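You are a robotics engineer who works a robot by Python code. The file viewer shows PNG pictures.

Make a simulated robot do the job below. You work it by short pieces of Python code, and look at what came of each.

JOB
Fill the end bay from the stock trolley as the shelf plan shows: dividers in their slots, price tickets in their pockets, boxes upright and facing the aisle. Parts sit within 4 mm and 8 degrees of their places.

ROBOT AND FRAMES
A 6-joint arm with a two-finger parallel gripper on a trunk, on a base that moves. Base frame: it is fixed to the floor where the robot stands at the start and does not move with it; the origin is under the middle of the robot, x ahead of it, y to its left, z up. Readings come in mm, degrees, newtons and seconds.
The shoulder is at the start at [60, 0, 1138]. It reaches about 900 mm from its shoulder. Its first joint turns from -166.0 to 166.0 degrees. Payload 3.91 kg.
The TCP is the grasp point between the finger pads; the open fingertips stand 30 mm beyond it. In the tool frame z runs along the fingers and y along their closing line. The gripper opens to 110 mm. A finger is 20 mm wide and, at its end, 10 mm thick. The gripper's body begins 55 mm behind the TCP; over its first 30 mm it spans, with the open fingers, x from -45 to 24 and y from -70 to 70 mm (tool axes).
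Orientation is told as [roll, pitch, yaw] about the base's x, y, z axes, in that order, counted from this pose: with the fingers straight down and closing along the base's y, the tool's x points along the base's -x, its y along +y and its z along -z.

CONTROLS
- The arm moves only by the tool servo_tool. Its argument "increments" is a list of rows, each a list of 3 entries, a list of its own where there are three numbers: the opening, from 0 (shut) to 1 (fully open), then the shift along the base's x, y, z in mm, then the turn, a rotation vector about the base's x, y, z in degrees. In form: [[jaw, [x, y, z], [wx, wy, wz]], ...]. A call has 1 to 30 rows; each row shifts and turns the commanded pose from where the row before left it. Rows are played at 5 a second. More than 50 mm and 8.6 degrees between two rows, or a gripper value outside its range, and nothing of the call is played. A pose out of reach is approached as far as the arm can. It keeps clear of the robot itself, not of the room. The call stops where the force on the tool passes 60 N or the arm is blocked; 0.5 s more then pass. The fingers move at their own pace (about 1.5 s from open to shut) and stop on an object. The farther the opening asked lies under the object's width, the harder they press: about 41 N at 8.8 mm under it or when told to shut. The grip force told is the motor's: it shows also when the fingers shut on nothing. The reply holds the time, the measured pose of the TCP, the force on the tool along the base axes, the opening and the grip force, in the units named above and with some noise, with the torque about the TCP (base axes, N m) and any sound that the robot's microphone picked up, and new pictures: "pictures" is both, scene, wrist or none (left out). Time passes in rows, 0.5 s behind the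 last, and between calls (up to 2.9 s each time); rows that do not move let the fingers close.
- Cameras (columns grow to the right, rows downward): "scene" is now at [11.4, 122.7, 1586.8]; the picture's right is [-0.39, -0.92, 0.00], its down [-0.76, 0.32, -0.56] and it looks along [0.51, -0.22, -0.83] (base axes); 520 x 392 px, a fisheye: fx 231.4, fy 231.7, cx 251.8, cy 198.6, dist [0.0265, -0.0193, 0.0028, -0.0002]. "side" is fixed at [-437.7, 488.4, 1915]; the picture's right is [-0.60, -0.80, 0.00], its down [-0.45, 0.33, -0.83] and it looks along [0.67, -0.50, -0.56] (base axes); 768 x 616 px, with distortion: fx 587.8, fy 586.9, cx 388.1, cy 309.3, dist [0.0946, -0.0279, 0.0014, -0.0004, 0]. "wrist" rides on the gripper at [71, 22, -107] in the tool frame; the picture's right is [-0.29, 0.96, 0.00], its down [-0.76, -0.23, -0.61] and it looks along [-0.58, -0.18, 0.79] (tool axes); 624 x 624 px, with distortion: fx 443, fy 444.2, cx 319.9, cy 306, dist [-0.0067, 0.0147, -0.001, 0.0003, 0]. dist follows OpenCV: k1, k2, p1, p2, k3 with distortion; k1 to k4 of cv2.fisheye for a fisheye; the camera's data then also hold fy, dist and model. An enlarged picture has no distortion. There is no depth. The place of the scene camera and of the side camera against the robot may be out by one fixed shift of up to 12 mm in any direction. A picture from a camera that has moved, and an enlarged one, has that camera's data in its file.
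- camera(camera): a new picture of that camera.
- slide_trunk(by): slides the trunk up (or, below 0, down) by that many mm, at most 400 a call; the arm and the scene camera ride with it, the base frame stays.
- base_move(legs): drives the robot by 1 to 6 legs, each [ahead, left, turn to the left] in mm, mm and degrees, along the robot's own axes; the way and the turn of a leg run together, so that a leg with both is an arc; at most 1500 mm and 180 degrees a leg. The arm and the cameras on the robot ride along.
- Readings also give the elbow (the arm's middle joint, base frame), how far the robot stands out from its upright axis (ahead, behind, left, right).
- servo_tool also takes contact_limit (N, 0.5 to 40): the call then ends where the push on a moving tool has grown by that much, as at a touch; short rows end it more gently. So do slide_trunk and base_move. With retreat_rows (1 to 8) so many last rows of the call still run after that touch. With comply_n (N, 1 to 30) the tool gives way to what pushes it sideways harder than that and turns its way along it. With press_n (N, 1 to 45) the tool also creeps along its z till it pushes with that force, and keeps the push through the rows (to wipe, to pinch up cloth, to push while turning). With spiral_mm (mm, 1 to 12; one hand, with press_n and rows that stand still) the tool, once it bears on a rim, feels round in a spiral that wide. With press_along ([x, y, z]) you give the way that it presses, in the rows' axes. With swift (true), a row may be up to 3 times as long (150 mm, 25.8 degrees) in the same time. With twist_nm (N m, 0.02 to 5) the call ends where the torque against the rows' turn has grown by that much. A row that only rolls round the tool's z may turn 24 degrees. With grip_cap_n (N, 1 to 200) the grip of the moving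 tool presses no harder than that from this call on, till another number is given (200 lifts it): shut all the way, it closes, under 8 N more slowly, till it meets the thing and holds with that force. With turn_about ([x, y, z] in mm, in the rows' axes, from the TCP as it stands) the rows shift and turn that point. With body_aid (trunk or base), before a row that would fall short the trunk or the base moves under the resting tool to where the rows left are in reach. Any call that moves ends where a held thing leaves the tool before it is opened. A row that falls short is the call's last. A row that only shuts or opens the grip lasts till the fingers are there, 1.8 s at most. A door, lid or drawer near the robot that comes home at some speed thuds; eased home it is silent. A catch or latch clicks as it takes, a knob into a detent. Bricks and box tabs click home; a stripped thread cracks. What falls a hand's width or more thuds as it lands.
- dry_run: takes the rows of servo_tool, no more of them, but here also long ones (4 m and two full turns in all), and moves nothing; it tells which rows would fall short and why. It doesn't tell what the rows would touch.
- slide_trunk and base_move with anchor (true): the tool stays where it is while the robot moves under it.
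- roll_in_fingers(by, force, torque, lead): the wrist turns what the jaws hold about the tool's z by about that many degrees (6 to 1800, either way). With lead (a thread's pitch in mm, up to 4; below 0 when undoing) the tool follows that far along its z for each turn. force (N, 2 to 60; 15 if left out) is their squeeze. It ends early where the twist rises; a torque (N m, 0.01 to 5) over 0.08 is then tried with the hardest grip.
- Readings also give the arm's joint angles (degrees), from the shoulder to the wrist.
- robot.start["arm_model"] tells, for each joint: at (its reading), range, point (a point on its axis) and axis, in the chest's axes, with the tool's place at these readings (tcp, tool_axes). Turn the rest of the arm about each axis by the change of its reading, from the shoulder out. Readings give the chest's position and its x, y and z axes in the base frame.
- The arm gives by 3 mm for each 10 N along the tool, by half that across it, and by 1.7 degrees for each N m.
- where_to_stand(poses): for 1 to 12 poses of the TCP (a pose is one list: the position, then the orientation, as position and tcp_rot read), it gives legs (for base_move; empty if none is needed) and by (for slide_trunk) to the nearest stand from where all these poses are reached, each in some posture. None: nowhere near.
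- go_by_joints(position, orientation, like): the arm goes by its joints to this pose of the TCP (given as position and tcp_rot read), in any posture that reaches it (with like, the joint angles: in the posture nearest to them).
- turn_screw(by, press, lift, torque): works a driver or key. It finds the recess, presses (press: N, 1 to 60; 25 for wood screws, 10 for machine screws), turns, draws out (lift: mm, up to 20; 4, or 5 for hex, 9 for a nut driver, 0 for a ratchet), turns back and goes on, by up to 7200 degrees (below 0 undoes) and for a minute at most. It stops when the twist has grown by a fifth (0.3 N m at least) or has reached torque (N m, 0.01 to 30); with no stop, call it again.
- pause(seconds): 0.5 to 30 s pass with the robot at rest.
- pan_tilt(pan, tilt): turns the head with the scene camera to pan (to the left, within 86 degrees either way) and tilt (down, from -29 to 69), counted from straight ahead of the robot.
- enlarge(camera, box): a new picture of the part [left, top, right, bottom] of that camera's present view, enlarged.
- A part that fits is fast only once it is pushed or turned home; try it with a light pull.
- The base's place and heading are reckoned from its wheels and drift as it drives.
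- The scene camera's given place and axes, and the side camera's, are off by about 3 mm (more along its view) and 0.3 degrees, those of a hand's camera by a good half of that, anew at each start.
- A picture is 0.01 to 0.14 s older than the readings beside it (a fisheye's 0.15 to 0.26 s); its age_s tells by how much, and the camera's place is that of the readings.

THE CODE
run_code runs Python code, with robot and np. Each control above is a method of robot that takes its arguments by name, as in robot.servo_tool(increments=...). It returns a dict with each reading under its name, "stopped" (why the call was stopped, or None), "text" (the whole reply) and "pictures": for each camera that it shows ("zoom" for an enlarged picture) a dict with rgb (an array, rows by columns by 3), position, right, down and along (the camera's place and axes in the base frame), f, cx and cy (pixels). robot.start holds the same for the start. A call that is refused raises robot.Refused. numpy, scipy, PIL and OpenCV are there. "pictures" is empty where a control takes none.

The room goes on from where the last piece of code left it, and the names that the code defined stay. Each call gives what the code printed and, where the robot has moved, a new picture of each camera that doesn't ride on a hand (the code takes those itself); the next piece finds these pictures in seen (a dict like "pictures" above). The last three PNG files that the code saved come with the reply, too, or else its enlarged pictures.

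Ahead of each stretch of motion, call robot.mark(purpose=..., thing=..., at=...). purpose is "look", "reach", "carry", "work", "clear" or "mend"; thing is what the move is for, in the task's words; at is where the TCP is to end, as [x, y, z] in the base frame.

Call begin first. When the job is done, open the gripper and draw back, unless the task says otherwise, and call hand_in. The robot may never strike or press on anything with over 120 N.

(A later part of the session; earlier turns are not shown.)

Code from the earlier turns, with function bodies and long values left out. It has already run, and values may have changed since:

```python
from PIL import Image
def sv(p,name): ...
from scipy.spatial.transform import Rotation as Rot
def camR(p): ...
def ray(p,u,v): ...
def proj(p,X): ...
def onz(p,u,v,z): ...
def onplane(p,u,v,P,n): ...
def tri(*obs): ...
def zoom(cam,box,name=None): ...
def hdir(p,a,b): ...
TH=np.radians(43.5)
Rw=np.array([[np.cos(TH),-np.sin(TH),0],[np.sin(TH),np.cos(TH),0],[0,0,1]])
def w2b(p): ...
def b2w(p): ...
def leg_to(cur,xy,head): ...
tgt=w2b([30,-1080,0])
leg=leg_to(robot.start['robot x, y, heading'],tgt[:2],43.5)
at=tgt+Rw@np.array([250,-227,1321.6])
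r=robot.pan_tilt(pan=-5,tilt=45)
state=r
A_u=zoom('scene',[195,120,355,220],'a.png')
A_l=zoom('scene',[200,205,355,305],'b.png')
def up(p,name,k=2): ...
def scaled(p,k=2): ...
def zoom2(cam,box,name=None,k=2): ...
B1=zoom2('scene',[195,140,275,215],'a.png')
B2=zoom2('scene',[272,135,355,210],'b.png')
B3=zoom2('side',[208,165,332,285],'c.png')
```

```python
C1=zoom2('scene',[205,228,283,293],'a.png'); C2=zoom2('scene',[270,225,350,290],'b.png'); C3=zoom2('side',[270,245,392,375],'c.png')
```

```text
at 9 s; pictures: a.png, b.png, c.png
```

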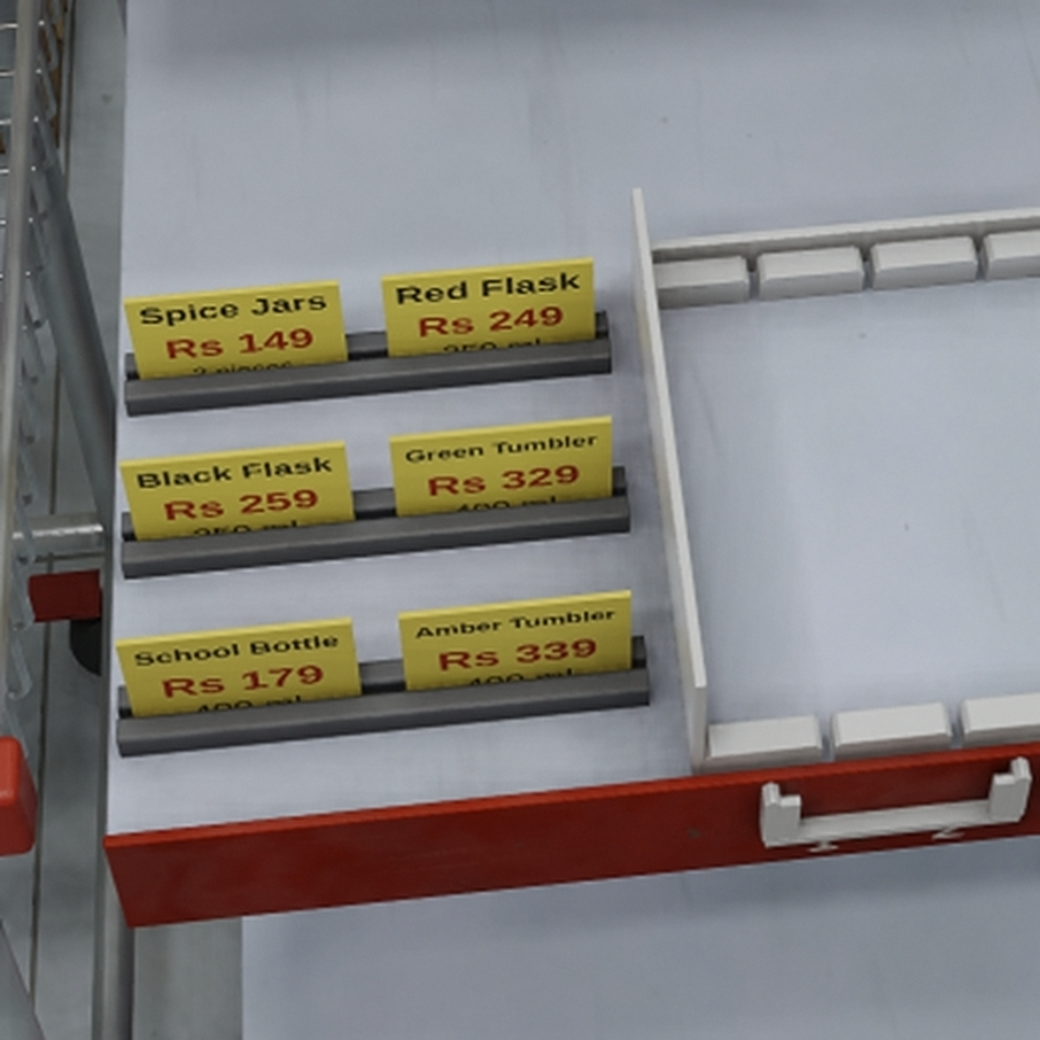

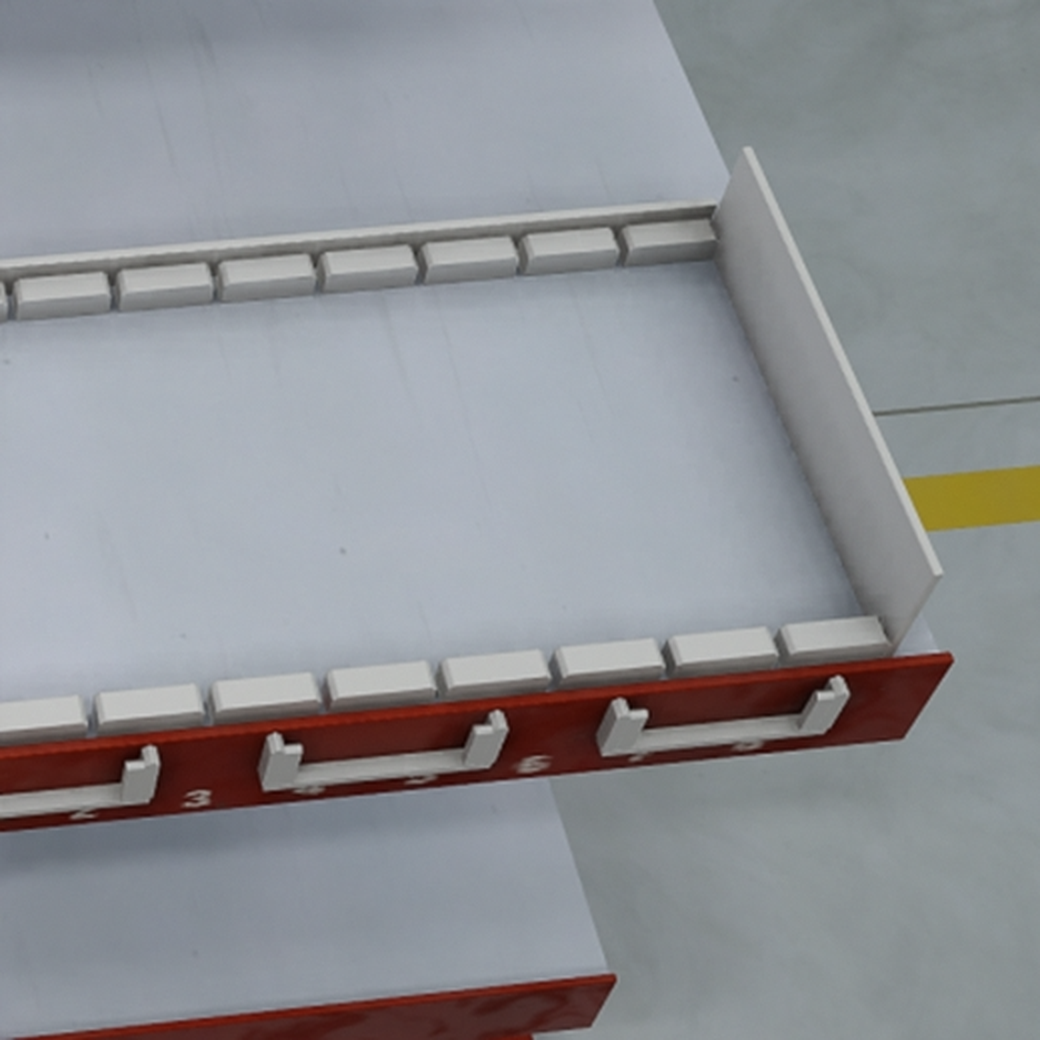

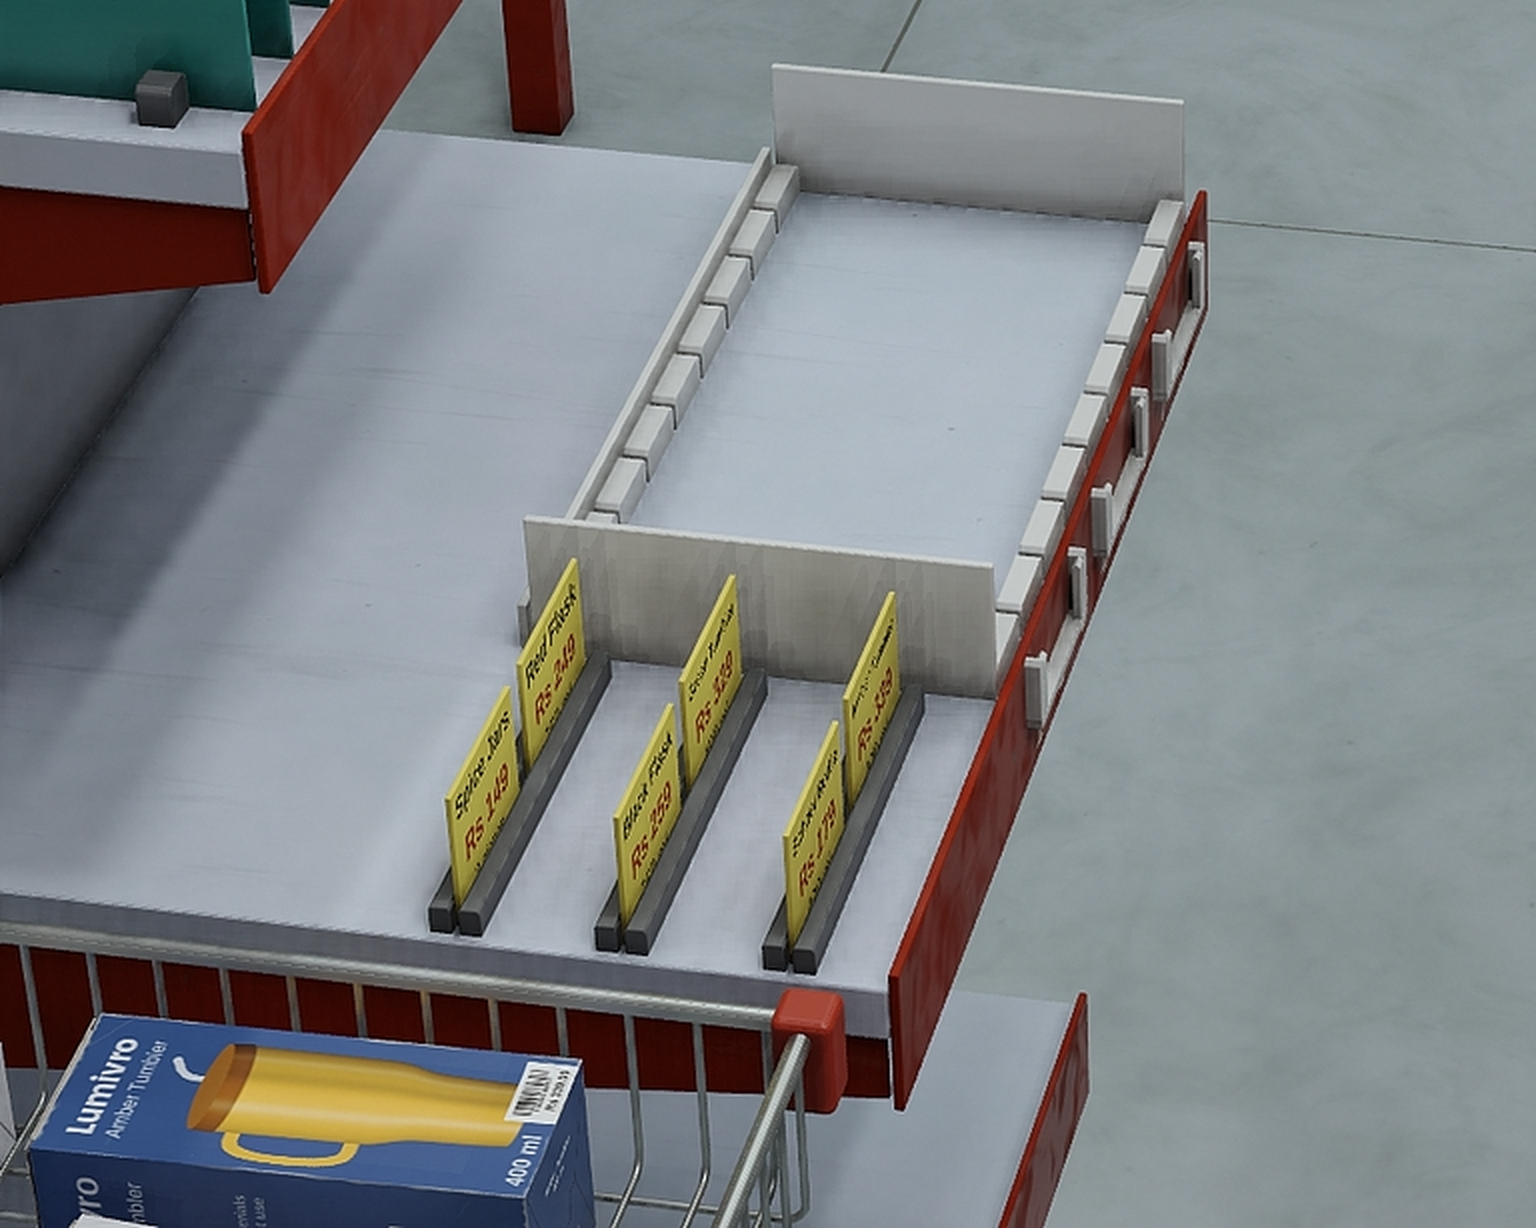

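```python
pts={
'U fascia TL':[(B1,90,722),(B3,818,961)],
'U fascia BL':[(B1,123,877),(B3,838,1134)],
'U fascia TR':[(B2,960,649),(B3,1327,241)],
'U fascia BR':[(B2,905,786),(B3,1336,390)],
'U shelf back L':[(B1,127,319),(B3,191,922)],
'U wallL back top':[(B1,685,153),(B3,442,493)],
'U wallL front top':[(B1,743,517),(B3,981,537)],
'U wallR back top':[(B2,735,208),(B3,820,88)],
'U wallR front top':[(B2,947,514),(B3,1290,120)],
'U floor back R':[(B2,700,364),(B3,859,245)],
'rack front L top':[(B1,128,634),(B3,741,924)],
'L fascia TL':[(C1,105,839),(C3,893,978)],
'L fascia BL':[(C1,130,927),(C3,899,1109)],
'L fascia TR':[(C2,953,657),(C3,1205,192)],
'L wallL back top':[(C1,636,189),(C3,525,517)],
'L wallL front top':[(C1,701,685),(C3,992,565)],
'L wallR back top':[(C2,747,148),(C3,773,65)],
'L wallR front top':[(C2,939,574),(C3,1183,101)],
'L floor back R':[(C2,714,260),(C3,799,192)],
'spice TL':[(C1,125,298),(C3,448,797)],'spice TR':[(C1,339,281),(C3,507,687)],
'red TL':[(C1,382,276),(C3,519,663)],'red TR':[(C1,593,258),(C3,575,559)],
'black TL':[(C1,121,461),(C3,616,817)],'black TR':[(C1,346,442),(C3,670,704)],
'green TL':[(C1,390,437),(C3,682,681)],'green TR':[(C1,611,417),(C3,733,575)],
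'school TL':[(C1,117,641),(C3,786,837)],'school TR':[(C1,352,619),(C3,835,722)],
'amber TL':[(C1,399,614),(C3,846,698)],'amber TR':[(C1,631,591),(C3,892,592)],
}
M={}
for k,v in pts.items():
    X,e=tri(*v); M[k]=b2w(X); print(f'{k:20s}',M[k],e)
```

```text
U fascia TL          [ 614.5 -808.8 1060.6] [3.0, 3.0]
U fascia BL          [ 614.  -809.1 1001.3] [4.1, 4.1]
U fascia TR          [  614.  -1362.1  1065.7] [3.5, 3.5]
U fascia BR          [  614.5 -1363.6  1006. ] [3.1, 3.1]
U shelf back L       [ 807.1 -804.7 1057.2] [3.2, 3.2]
U wallL back top     [ 792.9 -983.6 1116.9] [1.6, 1.6]
U wallL front top    [ 618.8 -987.6 1114.8] [0.8, 0.8]
U wallR back top     [  791.5 -1336.7  1120.3] [1.5, 1.5]
U wallR front top    [  618.5 -1342.5  1118.3] [2.4, 2.4]
U floor back R       [  783.3 -1336.9  1060.8] [1.6, 1.6]
rack front L top     [ 641.5 -818.  1066.4] [1.8, 1.8]
L fascia TL          [ 416.5 -813.9  746.6] [4.3, 4.3]
L fascia BL          [ 415.6 -814.4  688. ] [5.7, 5.7]
L fascia TR          [  421.  -1374.6   747.7] [3.2, 3.2]
L wallL back top     [ 597.2 -988.9  804.5] [2.2, 2.2]
L wallL front top    [ 422.4 -993.9  800.4] [2.0, 2.0]
L wallR back top     [  599.1 -1346.8   806.9] [2.2, 2.2]
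L wallR front top    [  425.2 -1354.    802.1] [2.5, 2.5]
L floor back R       [  590.9 -1346.7   746.3] [2.1, 2.1]
spice TL             [ 572.9 -819.4  799.4] [4.0, 4.0]
spice TR             [ 573.7 -889.1  798.4] [3.2, 3.2]
red TL               [ 573.7 -903.2  799.4] [2.9, 2.9]
red TR               [ 574.1 -972.8  799.3] [1.9, 1.9]
black TL             [ 513.7 -820.5  797.8] [3.9, 3.9]
black TR             [ 514.6 -890.7  797.2] [3.3, 3.3]
green TL             [ 514.3 -904.6  798. ] [2.8, 2.8]
green TR             [ 514.9 -974.3  798.1] [2.0, 2.0]
school TL            [ 454.1 -821.8  796.1] [4.0, 4.0]
school TR            [ 455.  -891.9  796. ] [3.3, 3.3]
amber TL             [ 454.8 -906.   796.8] [3.0, 3.0]
amber TR             [ 455.8 -976.   796.5] [1.9, 1.9]
at 9 s; pictures: none, as the robot has not moved
```

```python
G1=zoom('side',[380,40,480,150],'a.png'); G2=zoom2('scene',[385,140,465,225],'b.png')
w=robot.camera(camera='wrist')['pictures']['wrist']; sv(w,'c.png')
```

```text
at 9 s; pictures: a.png, b.png, c.png
```

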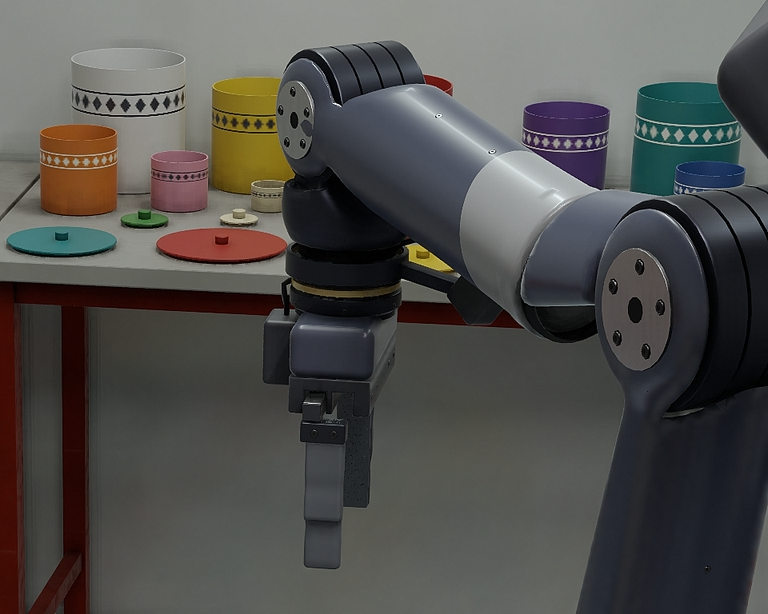

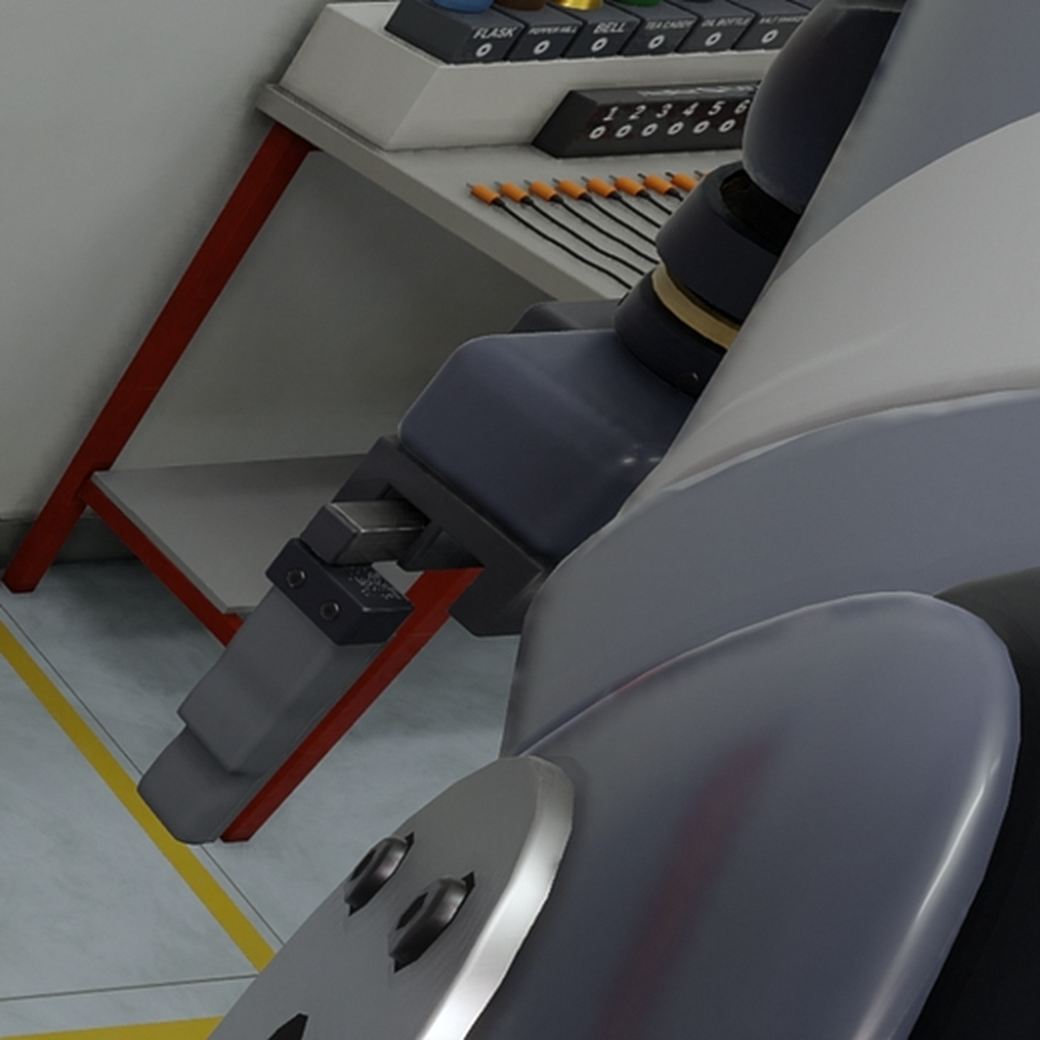

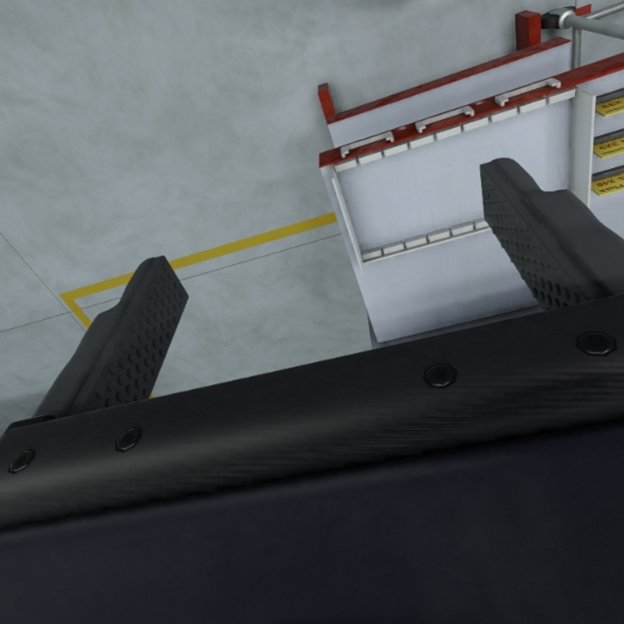

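```python
from scipy.optimize import least_squares
R0=np.diag([-1.,1,-1])
def rpy2R(rpy): return Rot.from_euler('xyz',rpy,degrees=True).as_matrix()@R0
def R2rpy(R): return Rot.from_matrix(R@R0).as_euler('xyz',degrees=True)
def Rr(tilt=0,yaw=0,roll=0,spin=0):
    # room-frame tool orientation: fingers down, leaned forward (+X) by tilt; spin about the tool's z
    return (Rot.from_euler('z',yaw,degrees=True)*Rot.from_euler('x',roll,degrees=True)*Rot.from_euler('y',-tilt,degrees=True)).as_matrix()@R0@Rot.from_euler('z',spin,degrees=True).as_matrix()
AM=robot.start['arm_model']
def fk(q):
    R=np.eye(3); t=np.zeros(3); P=[]
    for i in range(7):
        a=np.array(AM['axis'][i],float); p=np.array(AM['point'][i],float); P.append(R@p+t)
        if np.linalg.norm(a)<.5: continue
        Ri=Rot.from_rotvec(a/np.linalg.norm(a)*np.radians(q[i]-AM['at'][i])).as_matrix()
        t=R@(p-Ri@p)+t; R=R@Ri
    return R@np.array(AM['tcp'])+t, R@np.array(AM['tool_axes']).T, np.array(P)
LO=np.array([a for a,b in AM['range']]); HI=np.array([b for a,b in AM['range']])
IDX=[0,1,3,4,5,6]
def ik(p,R,q0,chest,head=0):
    Rc=Rot.from_euler('z',head,degrees=True).as_matrix(); pc=Rc.T@(np.array(p,float)-chest); Rt=Rc.T@R
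    def f(x):
        q=np.zeros(7); q[IDX]=x; a,b,_=fk(q); return np.r_[a-pc,200*Rot.from_matrix(b@Rt.T).as_rotvec()]
    s=least_squares(f,np.array(q0,float)[IDX],method='lm'); q=np.zeros(7); q[IDX]=s.x
    marg=min((q-LO)[IDX].min(),(HI-q)[IDX].min())
    return q,np.linalg.norm(s.fun),marg
class St: pass
S=St()
def upd(r,sync=False):
    S.r=r; S.p=b2w(r['position']); S.R=Rw.T@rpy2R(r['tcp_rot']); S.q=np.array(r['joint angles']); S.F=b2w(r['contact_force']); S.T=b2w(r['ft_torque'])
    S.chest=b2w(r['chest position']); S.xyh=r['robot x, y, heading']; S.w=r['grip_width']; S.gf=r['gripper_force']
    ax=np.array(r['chest axes']); S.head=np.degrees(np.arctan2(ax[0][1],ax[0][0]))-43.5
    if sync: S.cp=S.p.copy(); S.cR=S.R.copy()
def show(tag=''):
    e=Rot.from_matrix(S.R@S.cR.T).as_rotvec(degrees=True)
    extra=[l for l in S.r['text'].split('\n') if l.split(':')[0] not in ('clock','position','tcp_rot','contact_force','ft_torque','grip_width','gripper_force','joint angles','elbow','trunk travel left (down, up)','robot x, y, heading','stands out','chest position','chest axes','head pan, tilt')]
    print(tag,'t',S.r['clock'],'p',S.p,'dp',S.p-S.cp,'dR',e,'F',S.F,'T',np.round(S.T,2).tolist(),'w',S.w,'gf',S.gf,'q',S.q[IDX].round(),'chest',S.chest,'stop',S.r['stopped'],extra)
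upd(state,True); S.jaw=1.0
print(S.p,S.chest,S.head); print(fk(S.q)[0], ik(S.p,S.R,S.q,S.chest,S.head))
for tilt in (0,20,30,40):
  for p in ([705,-830,1110],[705,-935,1200],[705,-1105,1110],[705,-1222,1110],[510,-1110,795],[510,-1228,795]):
    print(tilt,p,*ik(p,Rr(tilt),[0,20,0,60,0,60,0],S.chest,S.head))
```

```text
[  249.3 -1311.6  1322. ] [   -3.5 -1086.6  1137.4] 0.4141845387291667
[ 251.6 -228.5  184.8] (array([ 49.8,  -1.6,   0. ,  82. ,  -0.1,  99.5, -49.8]), np.float64(8.035088334256555e-14), np.float64(15.478481076786622))
0 [705, -830, 1110] [-21.2  80.3   0.   -9.8  -0.  107.1  21.6] 11.975317652040951 -11.83179744213734
0 [705, -935, 1200] [-12.7  72.6   0.   -9.8  -0.  115.1  13.1] 10.833852429362766 -11.832728861990214
0 [705, -1105, 1110] [ 2.1 63.3  0.  23.8 -0.  92.9 -1.7] 1.430530583983614e-13 21.80665433243849
0 [705, -1222, 1110] [ 12.2  67.7   0.   15.2  -0.   97.1 -11.8] 3.006581277593677e-13 13.226720137775887
0 [510, -1110, 795] [ 3.4 66.5  0.  85.3 -0.  28.2 -3. ] 2.9135690245981094e-13 51.51170245065519
0 [510, -1228, 795] [ 17.8  67.9   0.   80.8  -0.   31.4 -17.3] 2.853722478699538e-13 50.1351591980233
20 [705, -830, 1110] [-23.5  59.5   0.   33.2  -8.5  69.1  25.7] 1.1892305209020877e-13 31.16612086568871
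20 [705, -935, 1200] [-14.2  50.2   0.   34.8  -5.1  75.6  15.1] 1.664142176253157e-13 32.83852368755345
20 [705, -1105, 1110] [ 2.3 49.1  0.  52.4  0.7 58.6 -2.1] 1.3723048931238934e-13 50.37309555872132
20 [705, -1222, 1110] [ 13.6  51.8   0.   47.5   5.1  61.3 -14.9] 2.758982156959107e-13 45.50845969318824
20 [510, -1110, 795] [   4.    65.1    0.    98.4  160.7    3.7 -164.1] 9.305240068118138e-14 3.302454777572706
20 [510, -1228, 795] [  20.7   66.     0.    93.7 -101.9   -7.    82.8] 1.9823336009420683e-13 52.02473698121101
30 [705, -830, 1110] [-24.7  54.1   0.   45.8 -15.3  53.5  31.4] 3.557832919858506e-13 43.81591835749251
30 [705, -935, 1200] [-15.1  44.1   0.   48.   -9.   59.1  18.1] 2.4836276011170136e-13 45.95648816956937
30 [705, -1105, 1110] [ 2.4 44.7  0.  62.8  1.4 42.5 -2.8] 1.4203085320642614e-13 60.75627315143185
30 [705, -1222, 1110] [ 14.4  47.3   0.   58.3   9.7  45.6 -19. ] 2.612670919055672e-13 56.29275012234318
30 [510, -1110, 795] [  4.3  66.8   0.  103.1  -5.6 -20.    1.9] 2.498760793893723e-13 48.85126351935486
30 [510, -1228, 795] [ 22.4  67.3   0.   98.3 -38.6 -17.5  18. ] 8.67673377685561e-14 50.66338155865559
40 [705, -830, 1110] [-26.   50.8   0.   55.7 -26.6  39.7  41.8] 3.1392362932593893e-13 53.664366677978315
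40 [705, -935, 1200] [-15.9  39.9   0.   58.5 -15.2  43.7  23.7] 1.2631649320488652e-13 56.540347966993366
40 [705, -1105, 1110] [ 2.5 41.9  0.  71.6  3.  26.6 -4.3] 4.2759512510555765e-13 69.55496525499007
40 [705, -1222, 1110] [ 15.1  44.3   0.   67.3  18.7  30.7 -27.6] 1.5524570686516958e-13 65.27490903626843
40 [510, -1110, 795] [  4.6  70.2   0.  106.3  -4.5 -36.5   0.4] 3.125753440157114e-13 45.65256256208848
40 [510, -1228, 795] [ 24.2  70.2   0.  101.4 -28.8 -32.5   6.2] 1.5358910456891395e-13 47.75913032559819
at 9 s; pictures: none, as the robot has not moved
```

```python
def _slerp(Ra,Rb,t):
    return Rot.from_rotvec(Rot.from_matrix(Rb@Ra.T).as_rotvec()*t).as_matrix()@Ra
def plan(wps,v=45.,w=7.5,ease=True,start=None):
    """wps: list of dict(p,R,jaw(mm),b blend mm,v). returns list of (p,R,jaw) per row, room frame"""
    p0,Rs,j0=start if start else (S.cp,S.cR,S.jaw)
    N=[(np.array(p0,float),Rs,j0,0,v)]
    for q in wps:
        N.append((np.array(q.get('p',N[-1][0]),float),q.get('R',N[-1][1]),q['jaw']/110. if 'jaw' in q else N[-1][2],q.get('b',30),q.get('v',v)))
    def lerp(a,b,t): return (a[0]+(b[0]-a[0])*t,_slerp(a[1],b[1],t),a[2]+(b[2]-a[2])*t,a[3]+(b[3]-a[3])*t)
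    def node(i,seg): return (N[i][0],N[i][1],N[i][2],N[seg][4])
    D=[]; n=len(N); L=[max(np.linalg.norm(N[i+1][0]-N[i][0]),1e-6) for i in range(n-1)]
    fa=[0]+[min(N[i][3]/L[i],.5) for i in range(1,n-1)]+[0]; fb=[0]+[min(N[i][3]/L[i-1],.5) for i in range(1,n-1)]+[0]
    for i in range(n-1):
        a,b=node(i,i+1),node(i+1,i+1)
        for t in np.linspace(fa[i],1-fb[i+1],40): D.append(lerp(a,b,t))
        if i<n-2 and N[i+1][3]>0:
            A=lerp(a,b,1-fb[i+1]); C=lerp(node(i+1,i+2),node(i+2,i+2),fa[i+1])
            for t in np.linspace(0,1,20)[1:-1]: D.append(lerp(lerp(A,b,t),lerp(b,C,t),t))
    s=[0]
    for a,b in zip(D[:-1],D[1:]):
        s.append(s[-1]+max(np.linalg.norm(b[0]-a[0])/min(a[3],b[3]),np.degrees(Rot.from_matrix(b[1]@a[1].T).magnitude())/w,abs(b[2]-a[2])/.2,1e-9))
    s=np.array(s); T=s[-1]
    if ease and T>2.5:
        m=int(np.ceil(T+1.0)); wt=np.ones(m); wt[0]=wt[-1]=.5
    else: m=max(1,int(np.ceil(T-1e-6))); wt=np.ones(m)
    out=[]
    for x in np.cumsum(wt)/wt.sum()*T:
        k=min(max(np.searchsorted(s,x),1),len(s)-1); out.append(lerp(D[k-1],D[k],np.clip((x-s[k-1])/(s[k]-s[k-1]),0,1))[:3])
    return out
def torows(P,start=None):
    p,R=(S.cp,S.cR) if start is None else start[:2]; rows=[]
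    for a,b,j in P:
        rows.append([float(np.clip(j,0,1)),w2b(a-p).tolist(),w2b(Rot.from_matrix(b@R.T).as_rotvec(degrees=True)).tolist()]); p,R=a,b
    return rows
def check(P,q=None,chest=None,verbose=False):
    q=S.q if q is None else q; chest=S.chest if chest is None else chest; mm=1e9; me=0; mj=0; m6=1e9
    for a,b,j in P:
        q2,e,m=ik(a,b,q,chest,S.head); mj=max(mj,np.abs(q2-q).max()); q=q2; mm=min(mm,m); me=max(me,e); m6=min(m6,abs(q[5]))
        if verbose: print(a,q[IDX].round(),round(e,1))
    return dict(rows=len(P),margin=round(float(mm),1),err=round(float(me),1),step=round(float(mj),1),j6=round(float(m6),1),q=q.round())
def play(P,tag='',hold=0,quiet=False,**kw):
    P=list(P)+[P[-1]]*hold
    for i in range(0,len(P),30):
        part=P[i:i+30]; r=robot.servo_tool(increments=torows(part),**kw); upd(r); S.jaw=part[-1][2]
        if r['stopped']:
            S.cp,S.cR=part[-1][0],part[-1][1]; show(tag+' STOP'); S.cp=S.p.copy(); S.cR=S.R.copy(); return r
        S.cp,S.cR=part[-1][0].copy(),part[-1][1].copy()
    if not quiet: show(tag)
    return r
def go(wps,tag='',v=45.,w=7.5,hold=0,force=False,**kw):
    P=plan(wps,v,w); c=check(P)
    if not force and (c['margin']<2 or c['err']>1 or c['step']>30): raise Exception('bad path %s'%c)
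    return play(P,tag,hold,**kw)
def mark(purpose,thing,p): robot.mark(purpose=purpose,thing=thing,at=w2b(p).round(1).tolist())
def toroom(p):
    q=dict(p)
    for k in ('position','right','down','along'): q[k]=b2w(p[k])
    return q
def wrist(name=None,k=2):
    q=toroom(scaled(robot.camera(camera='wrist')['pictures']['wrist'],k)); q['tcp']=S.p.copy(); q['R']=S.R.copy()
    if name: sv(q,name)
    return q
W0=toroom(scaled(w,2)); W0['tcp']=S.p.copy(); W0['R']=S.R.copy()
mark('reach','divider',[705,-937,1112])
go([dict(p=[545,-1110,1275],R=Rr(20),jaw=60)],'way')
W1=wrist('a.png')
```

```text
way t 11.1 p [  544.9 -1110.6  1274.2] dp [-0.1 -0.6 -0.8] dR [-0.   0.1  0.1] F [ 0.5 -0.3 -0.2] T [-0.03, 0.01, 0.0] w 60.1 gf 0.0 q [ 4. 18. 72.  2. 71. -4.] chest [   -3.6 -1085.4  1137.1] stop None ["joints allow a turn about the tool's z of: [170.0, -160.0]"]
at 11 s; pictures: scene, side, a.png
```

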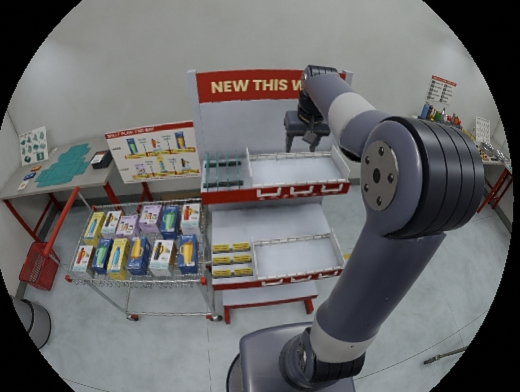

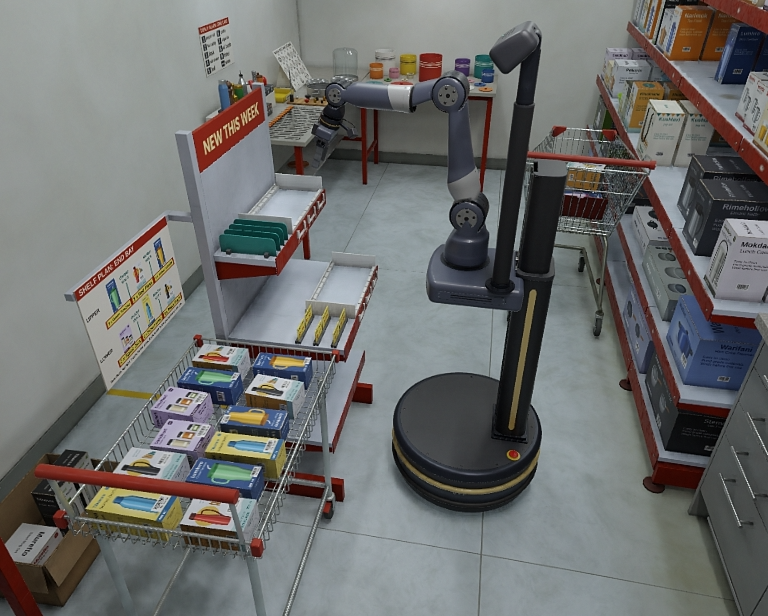

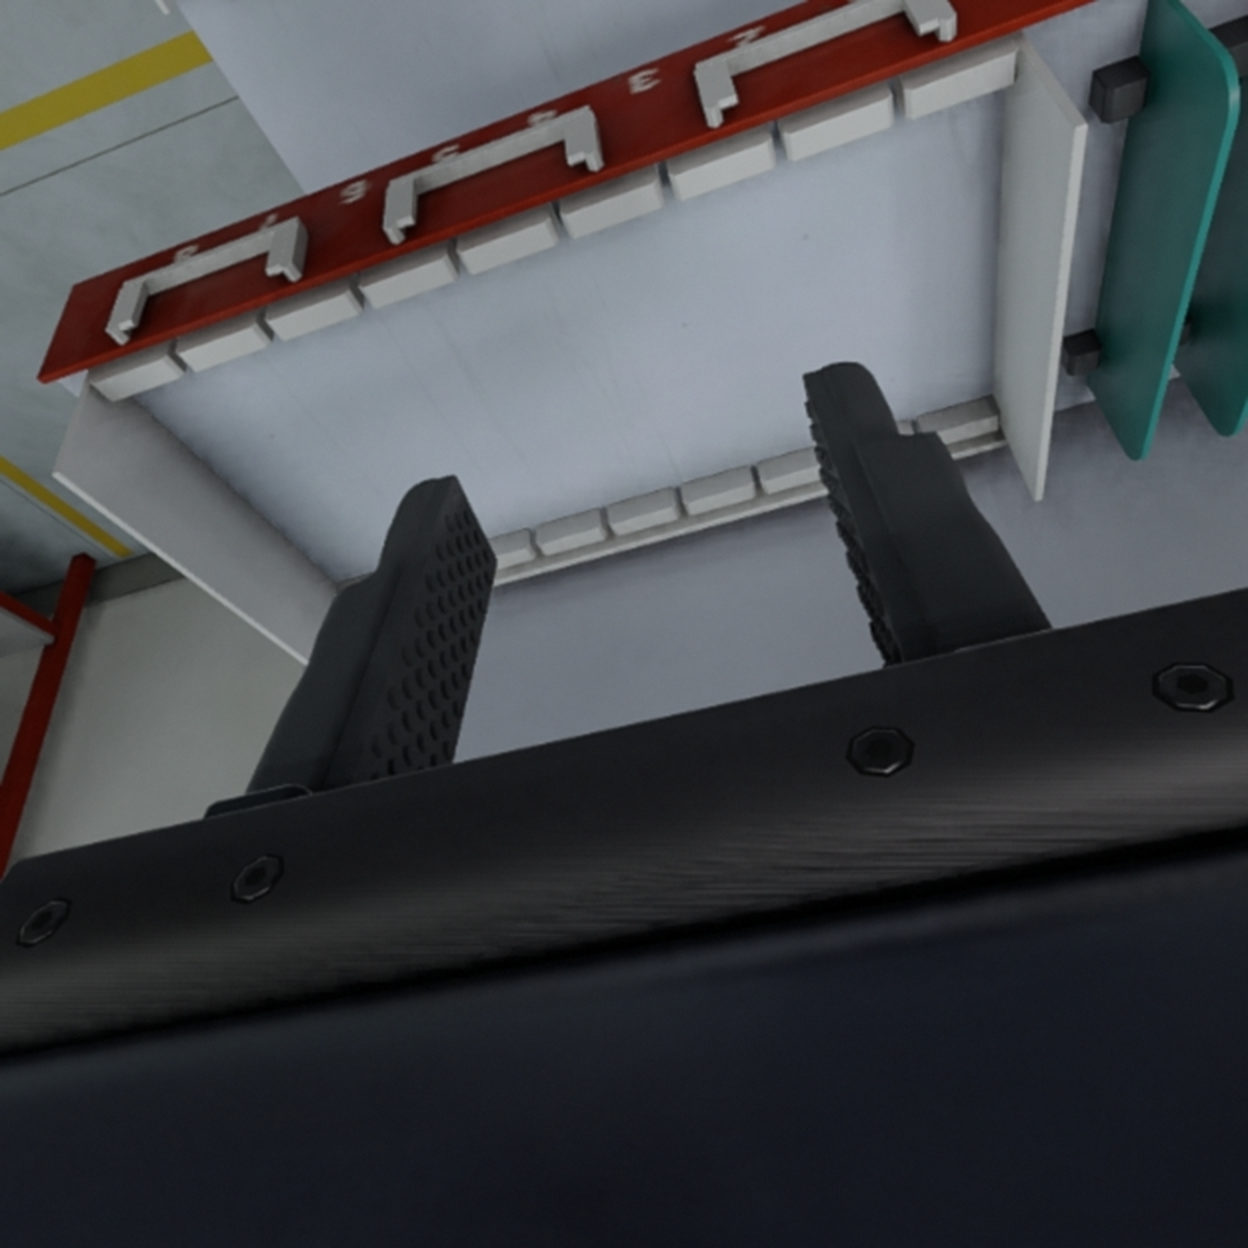

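```python
def wz(box,name=None,k=1):
    q=toroom(zoom2('wrist',box,None,k)); q['tcp']=S.p.copy(); q['R']=S.R.copy()
    if name: sv(q,name)
    return q
W1a=wz([180,20,360,140],'a.png',2); 
H1=toroom(zoom2('scene',[270,90,350,170],'b.png')); H1s=toroom(zoom2('side',[280,75,380,185],'c.png',2))
for nm,W,wd in (('W0',W0,110.1),('W1',W1,60.1)):
  for x in (10,-10):
    for y in (-wd/2,wd/2): print(nm,x,y,proj(W,W['tcp']+W['R']@[x,y,30]))
for k in ['U fascia TR','U fascia BR','U wallR front top','U wallL front top','U wallL back top','U floor back R']: print(k,proj(W1,M[k]))
```

```text
W0 10 -55.05 [[335.4 498.6]]
W0 10 55.05 [[962.4 320.1]]
W0 -10 -55.05 [[386.4 585.7]]
W0 -10 55.05 [[971.6 432.1]]
W1 10 -30.05 [[463.5 470.7]]
W1 10 30.05 [[807.2 373.4]]
W1 -10 -30.05 [[507.2 562.6]]
W1 -10 30.05 [[828.  478.9]]
U fascia TR [[ 18.8 392.3]]
U fascia BR [[ 56.6 296.6]]
U wallR front top [[ 33.6 488.7]]
U wallL front top [[1065.4  165.8]]
U wallL back top [[1029.2  524.3]]
U floor back R [[323.9 595.7]]
at 11 s; pictures: a.png, b.png, c.png
```

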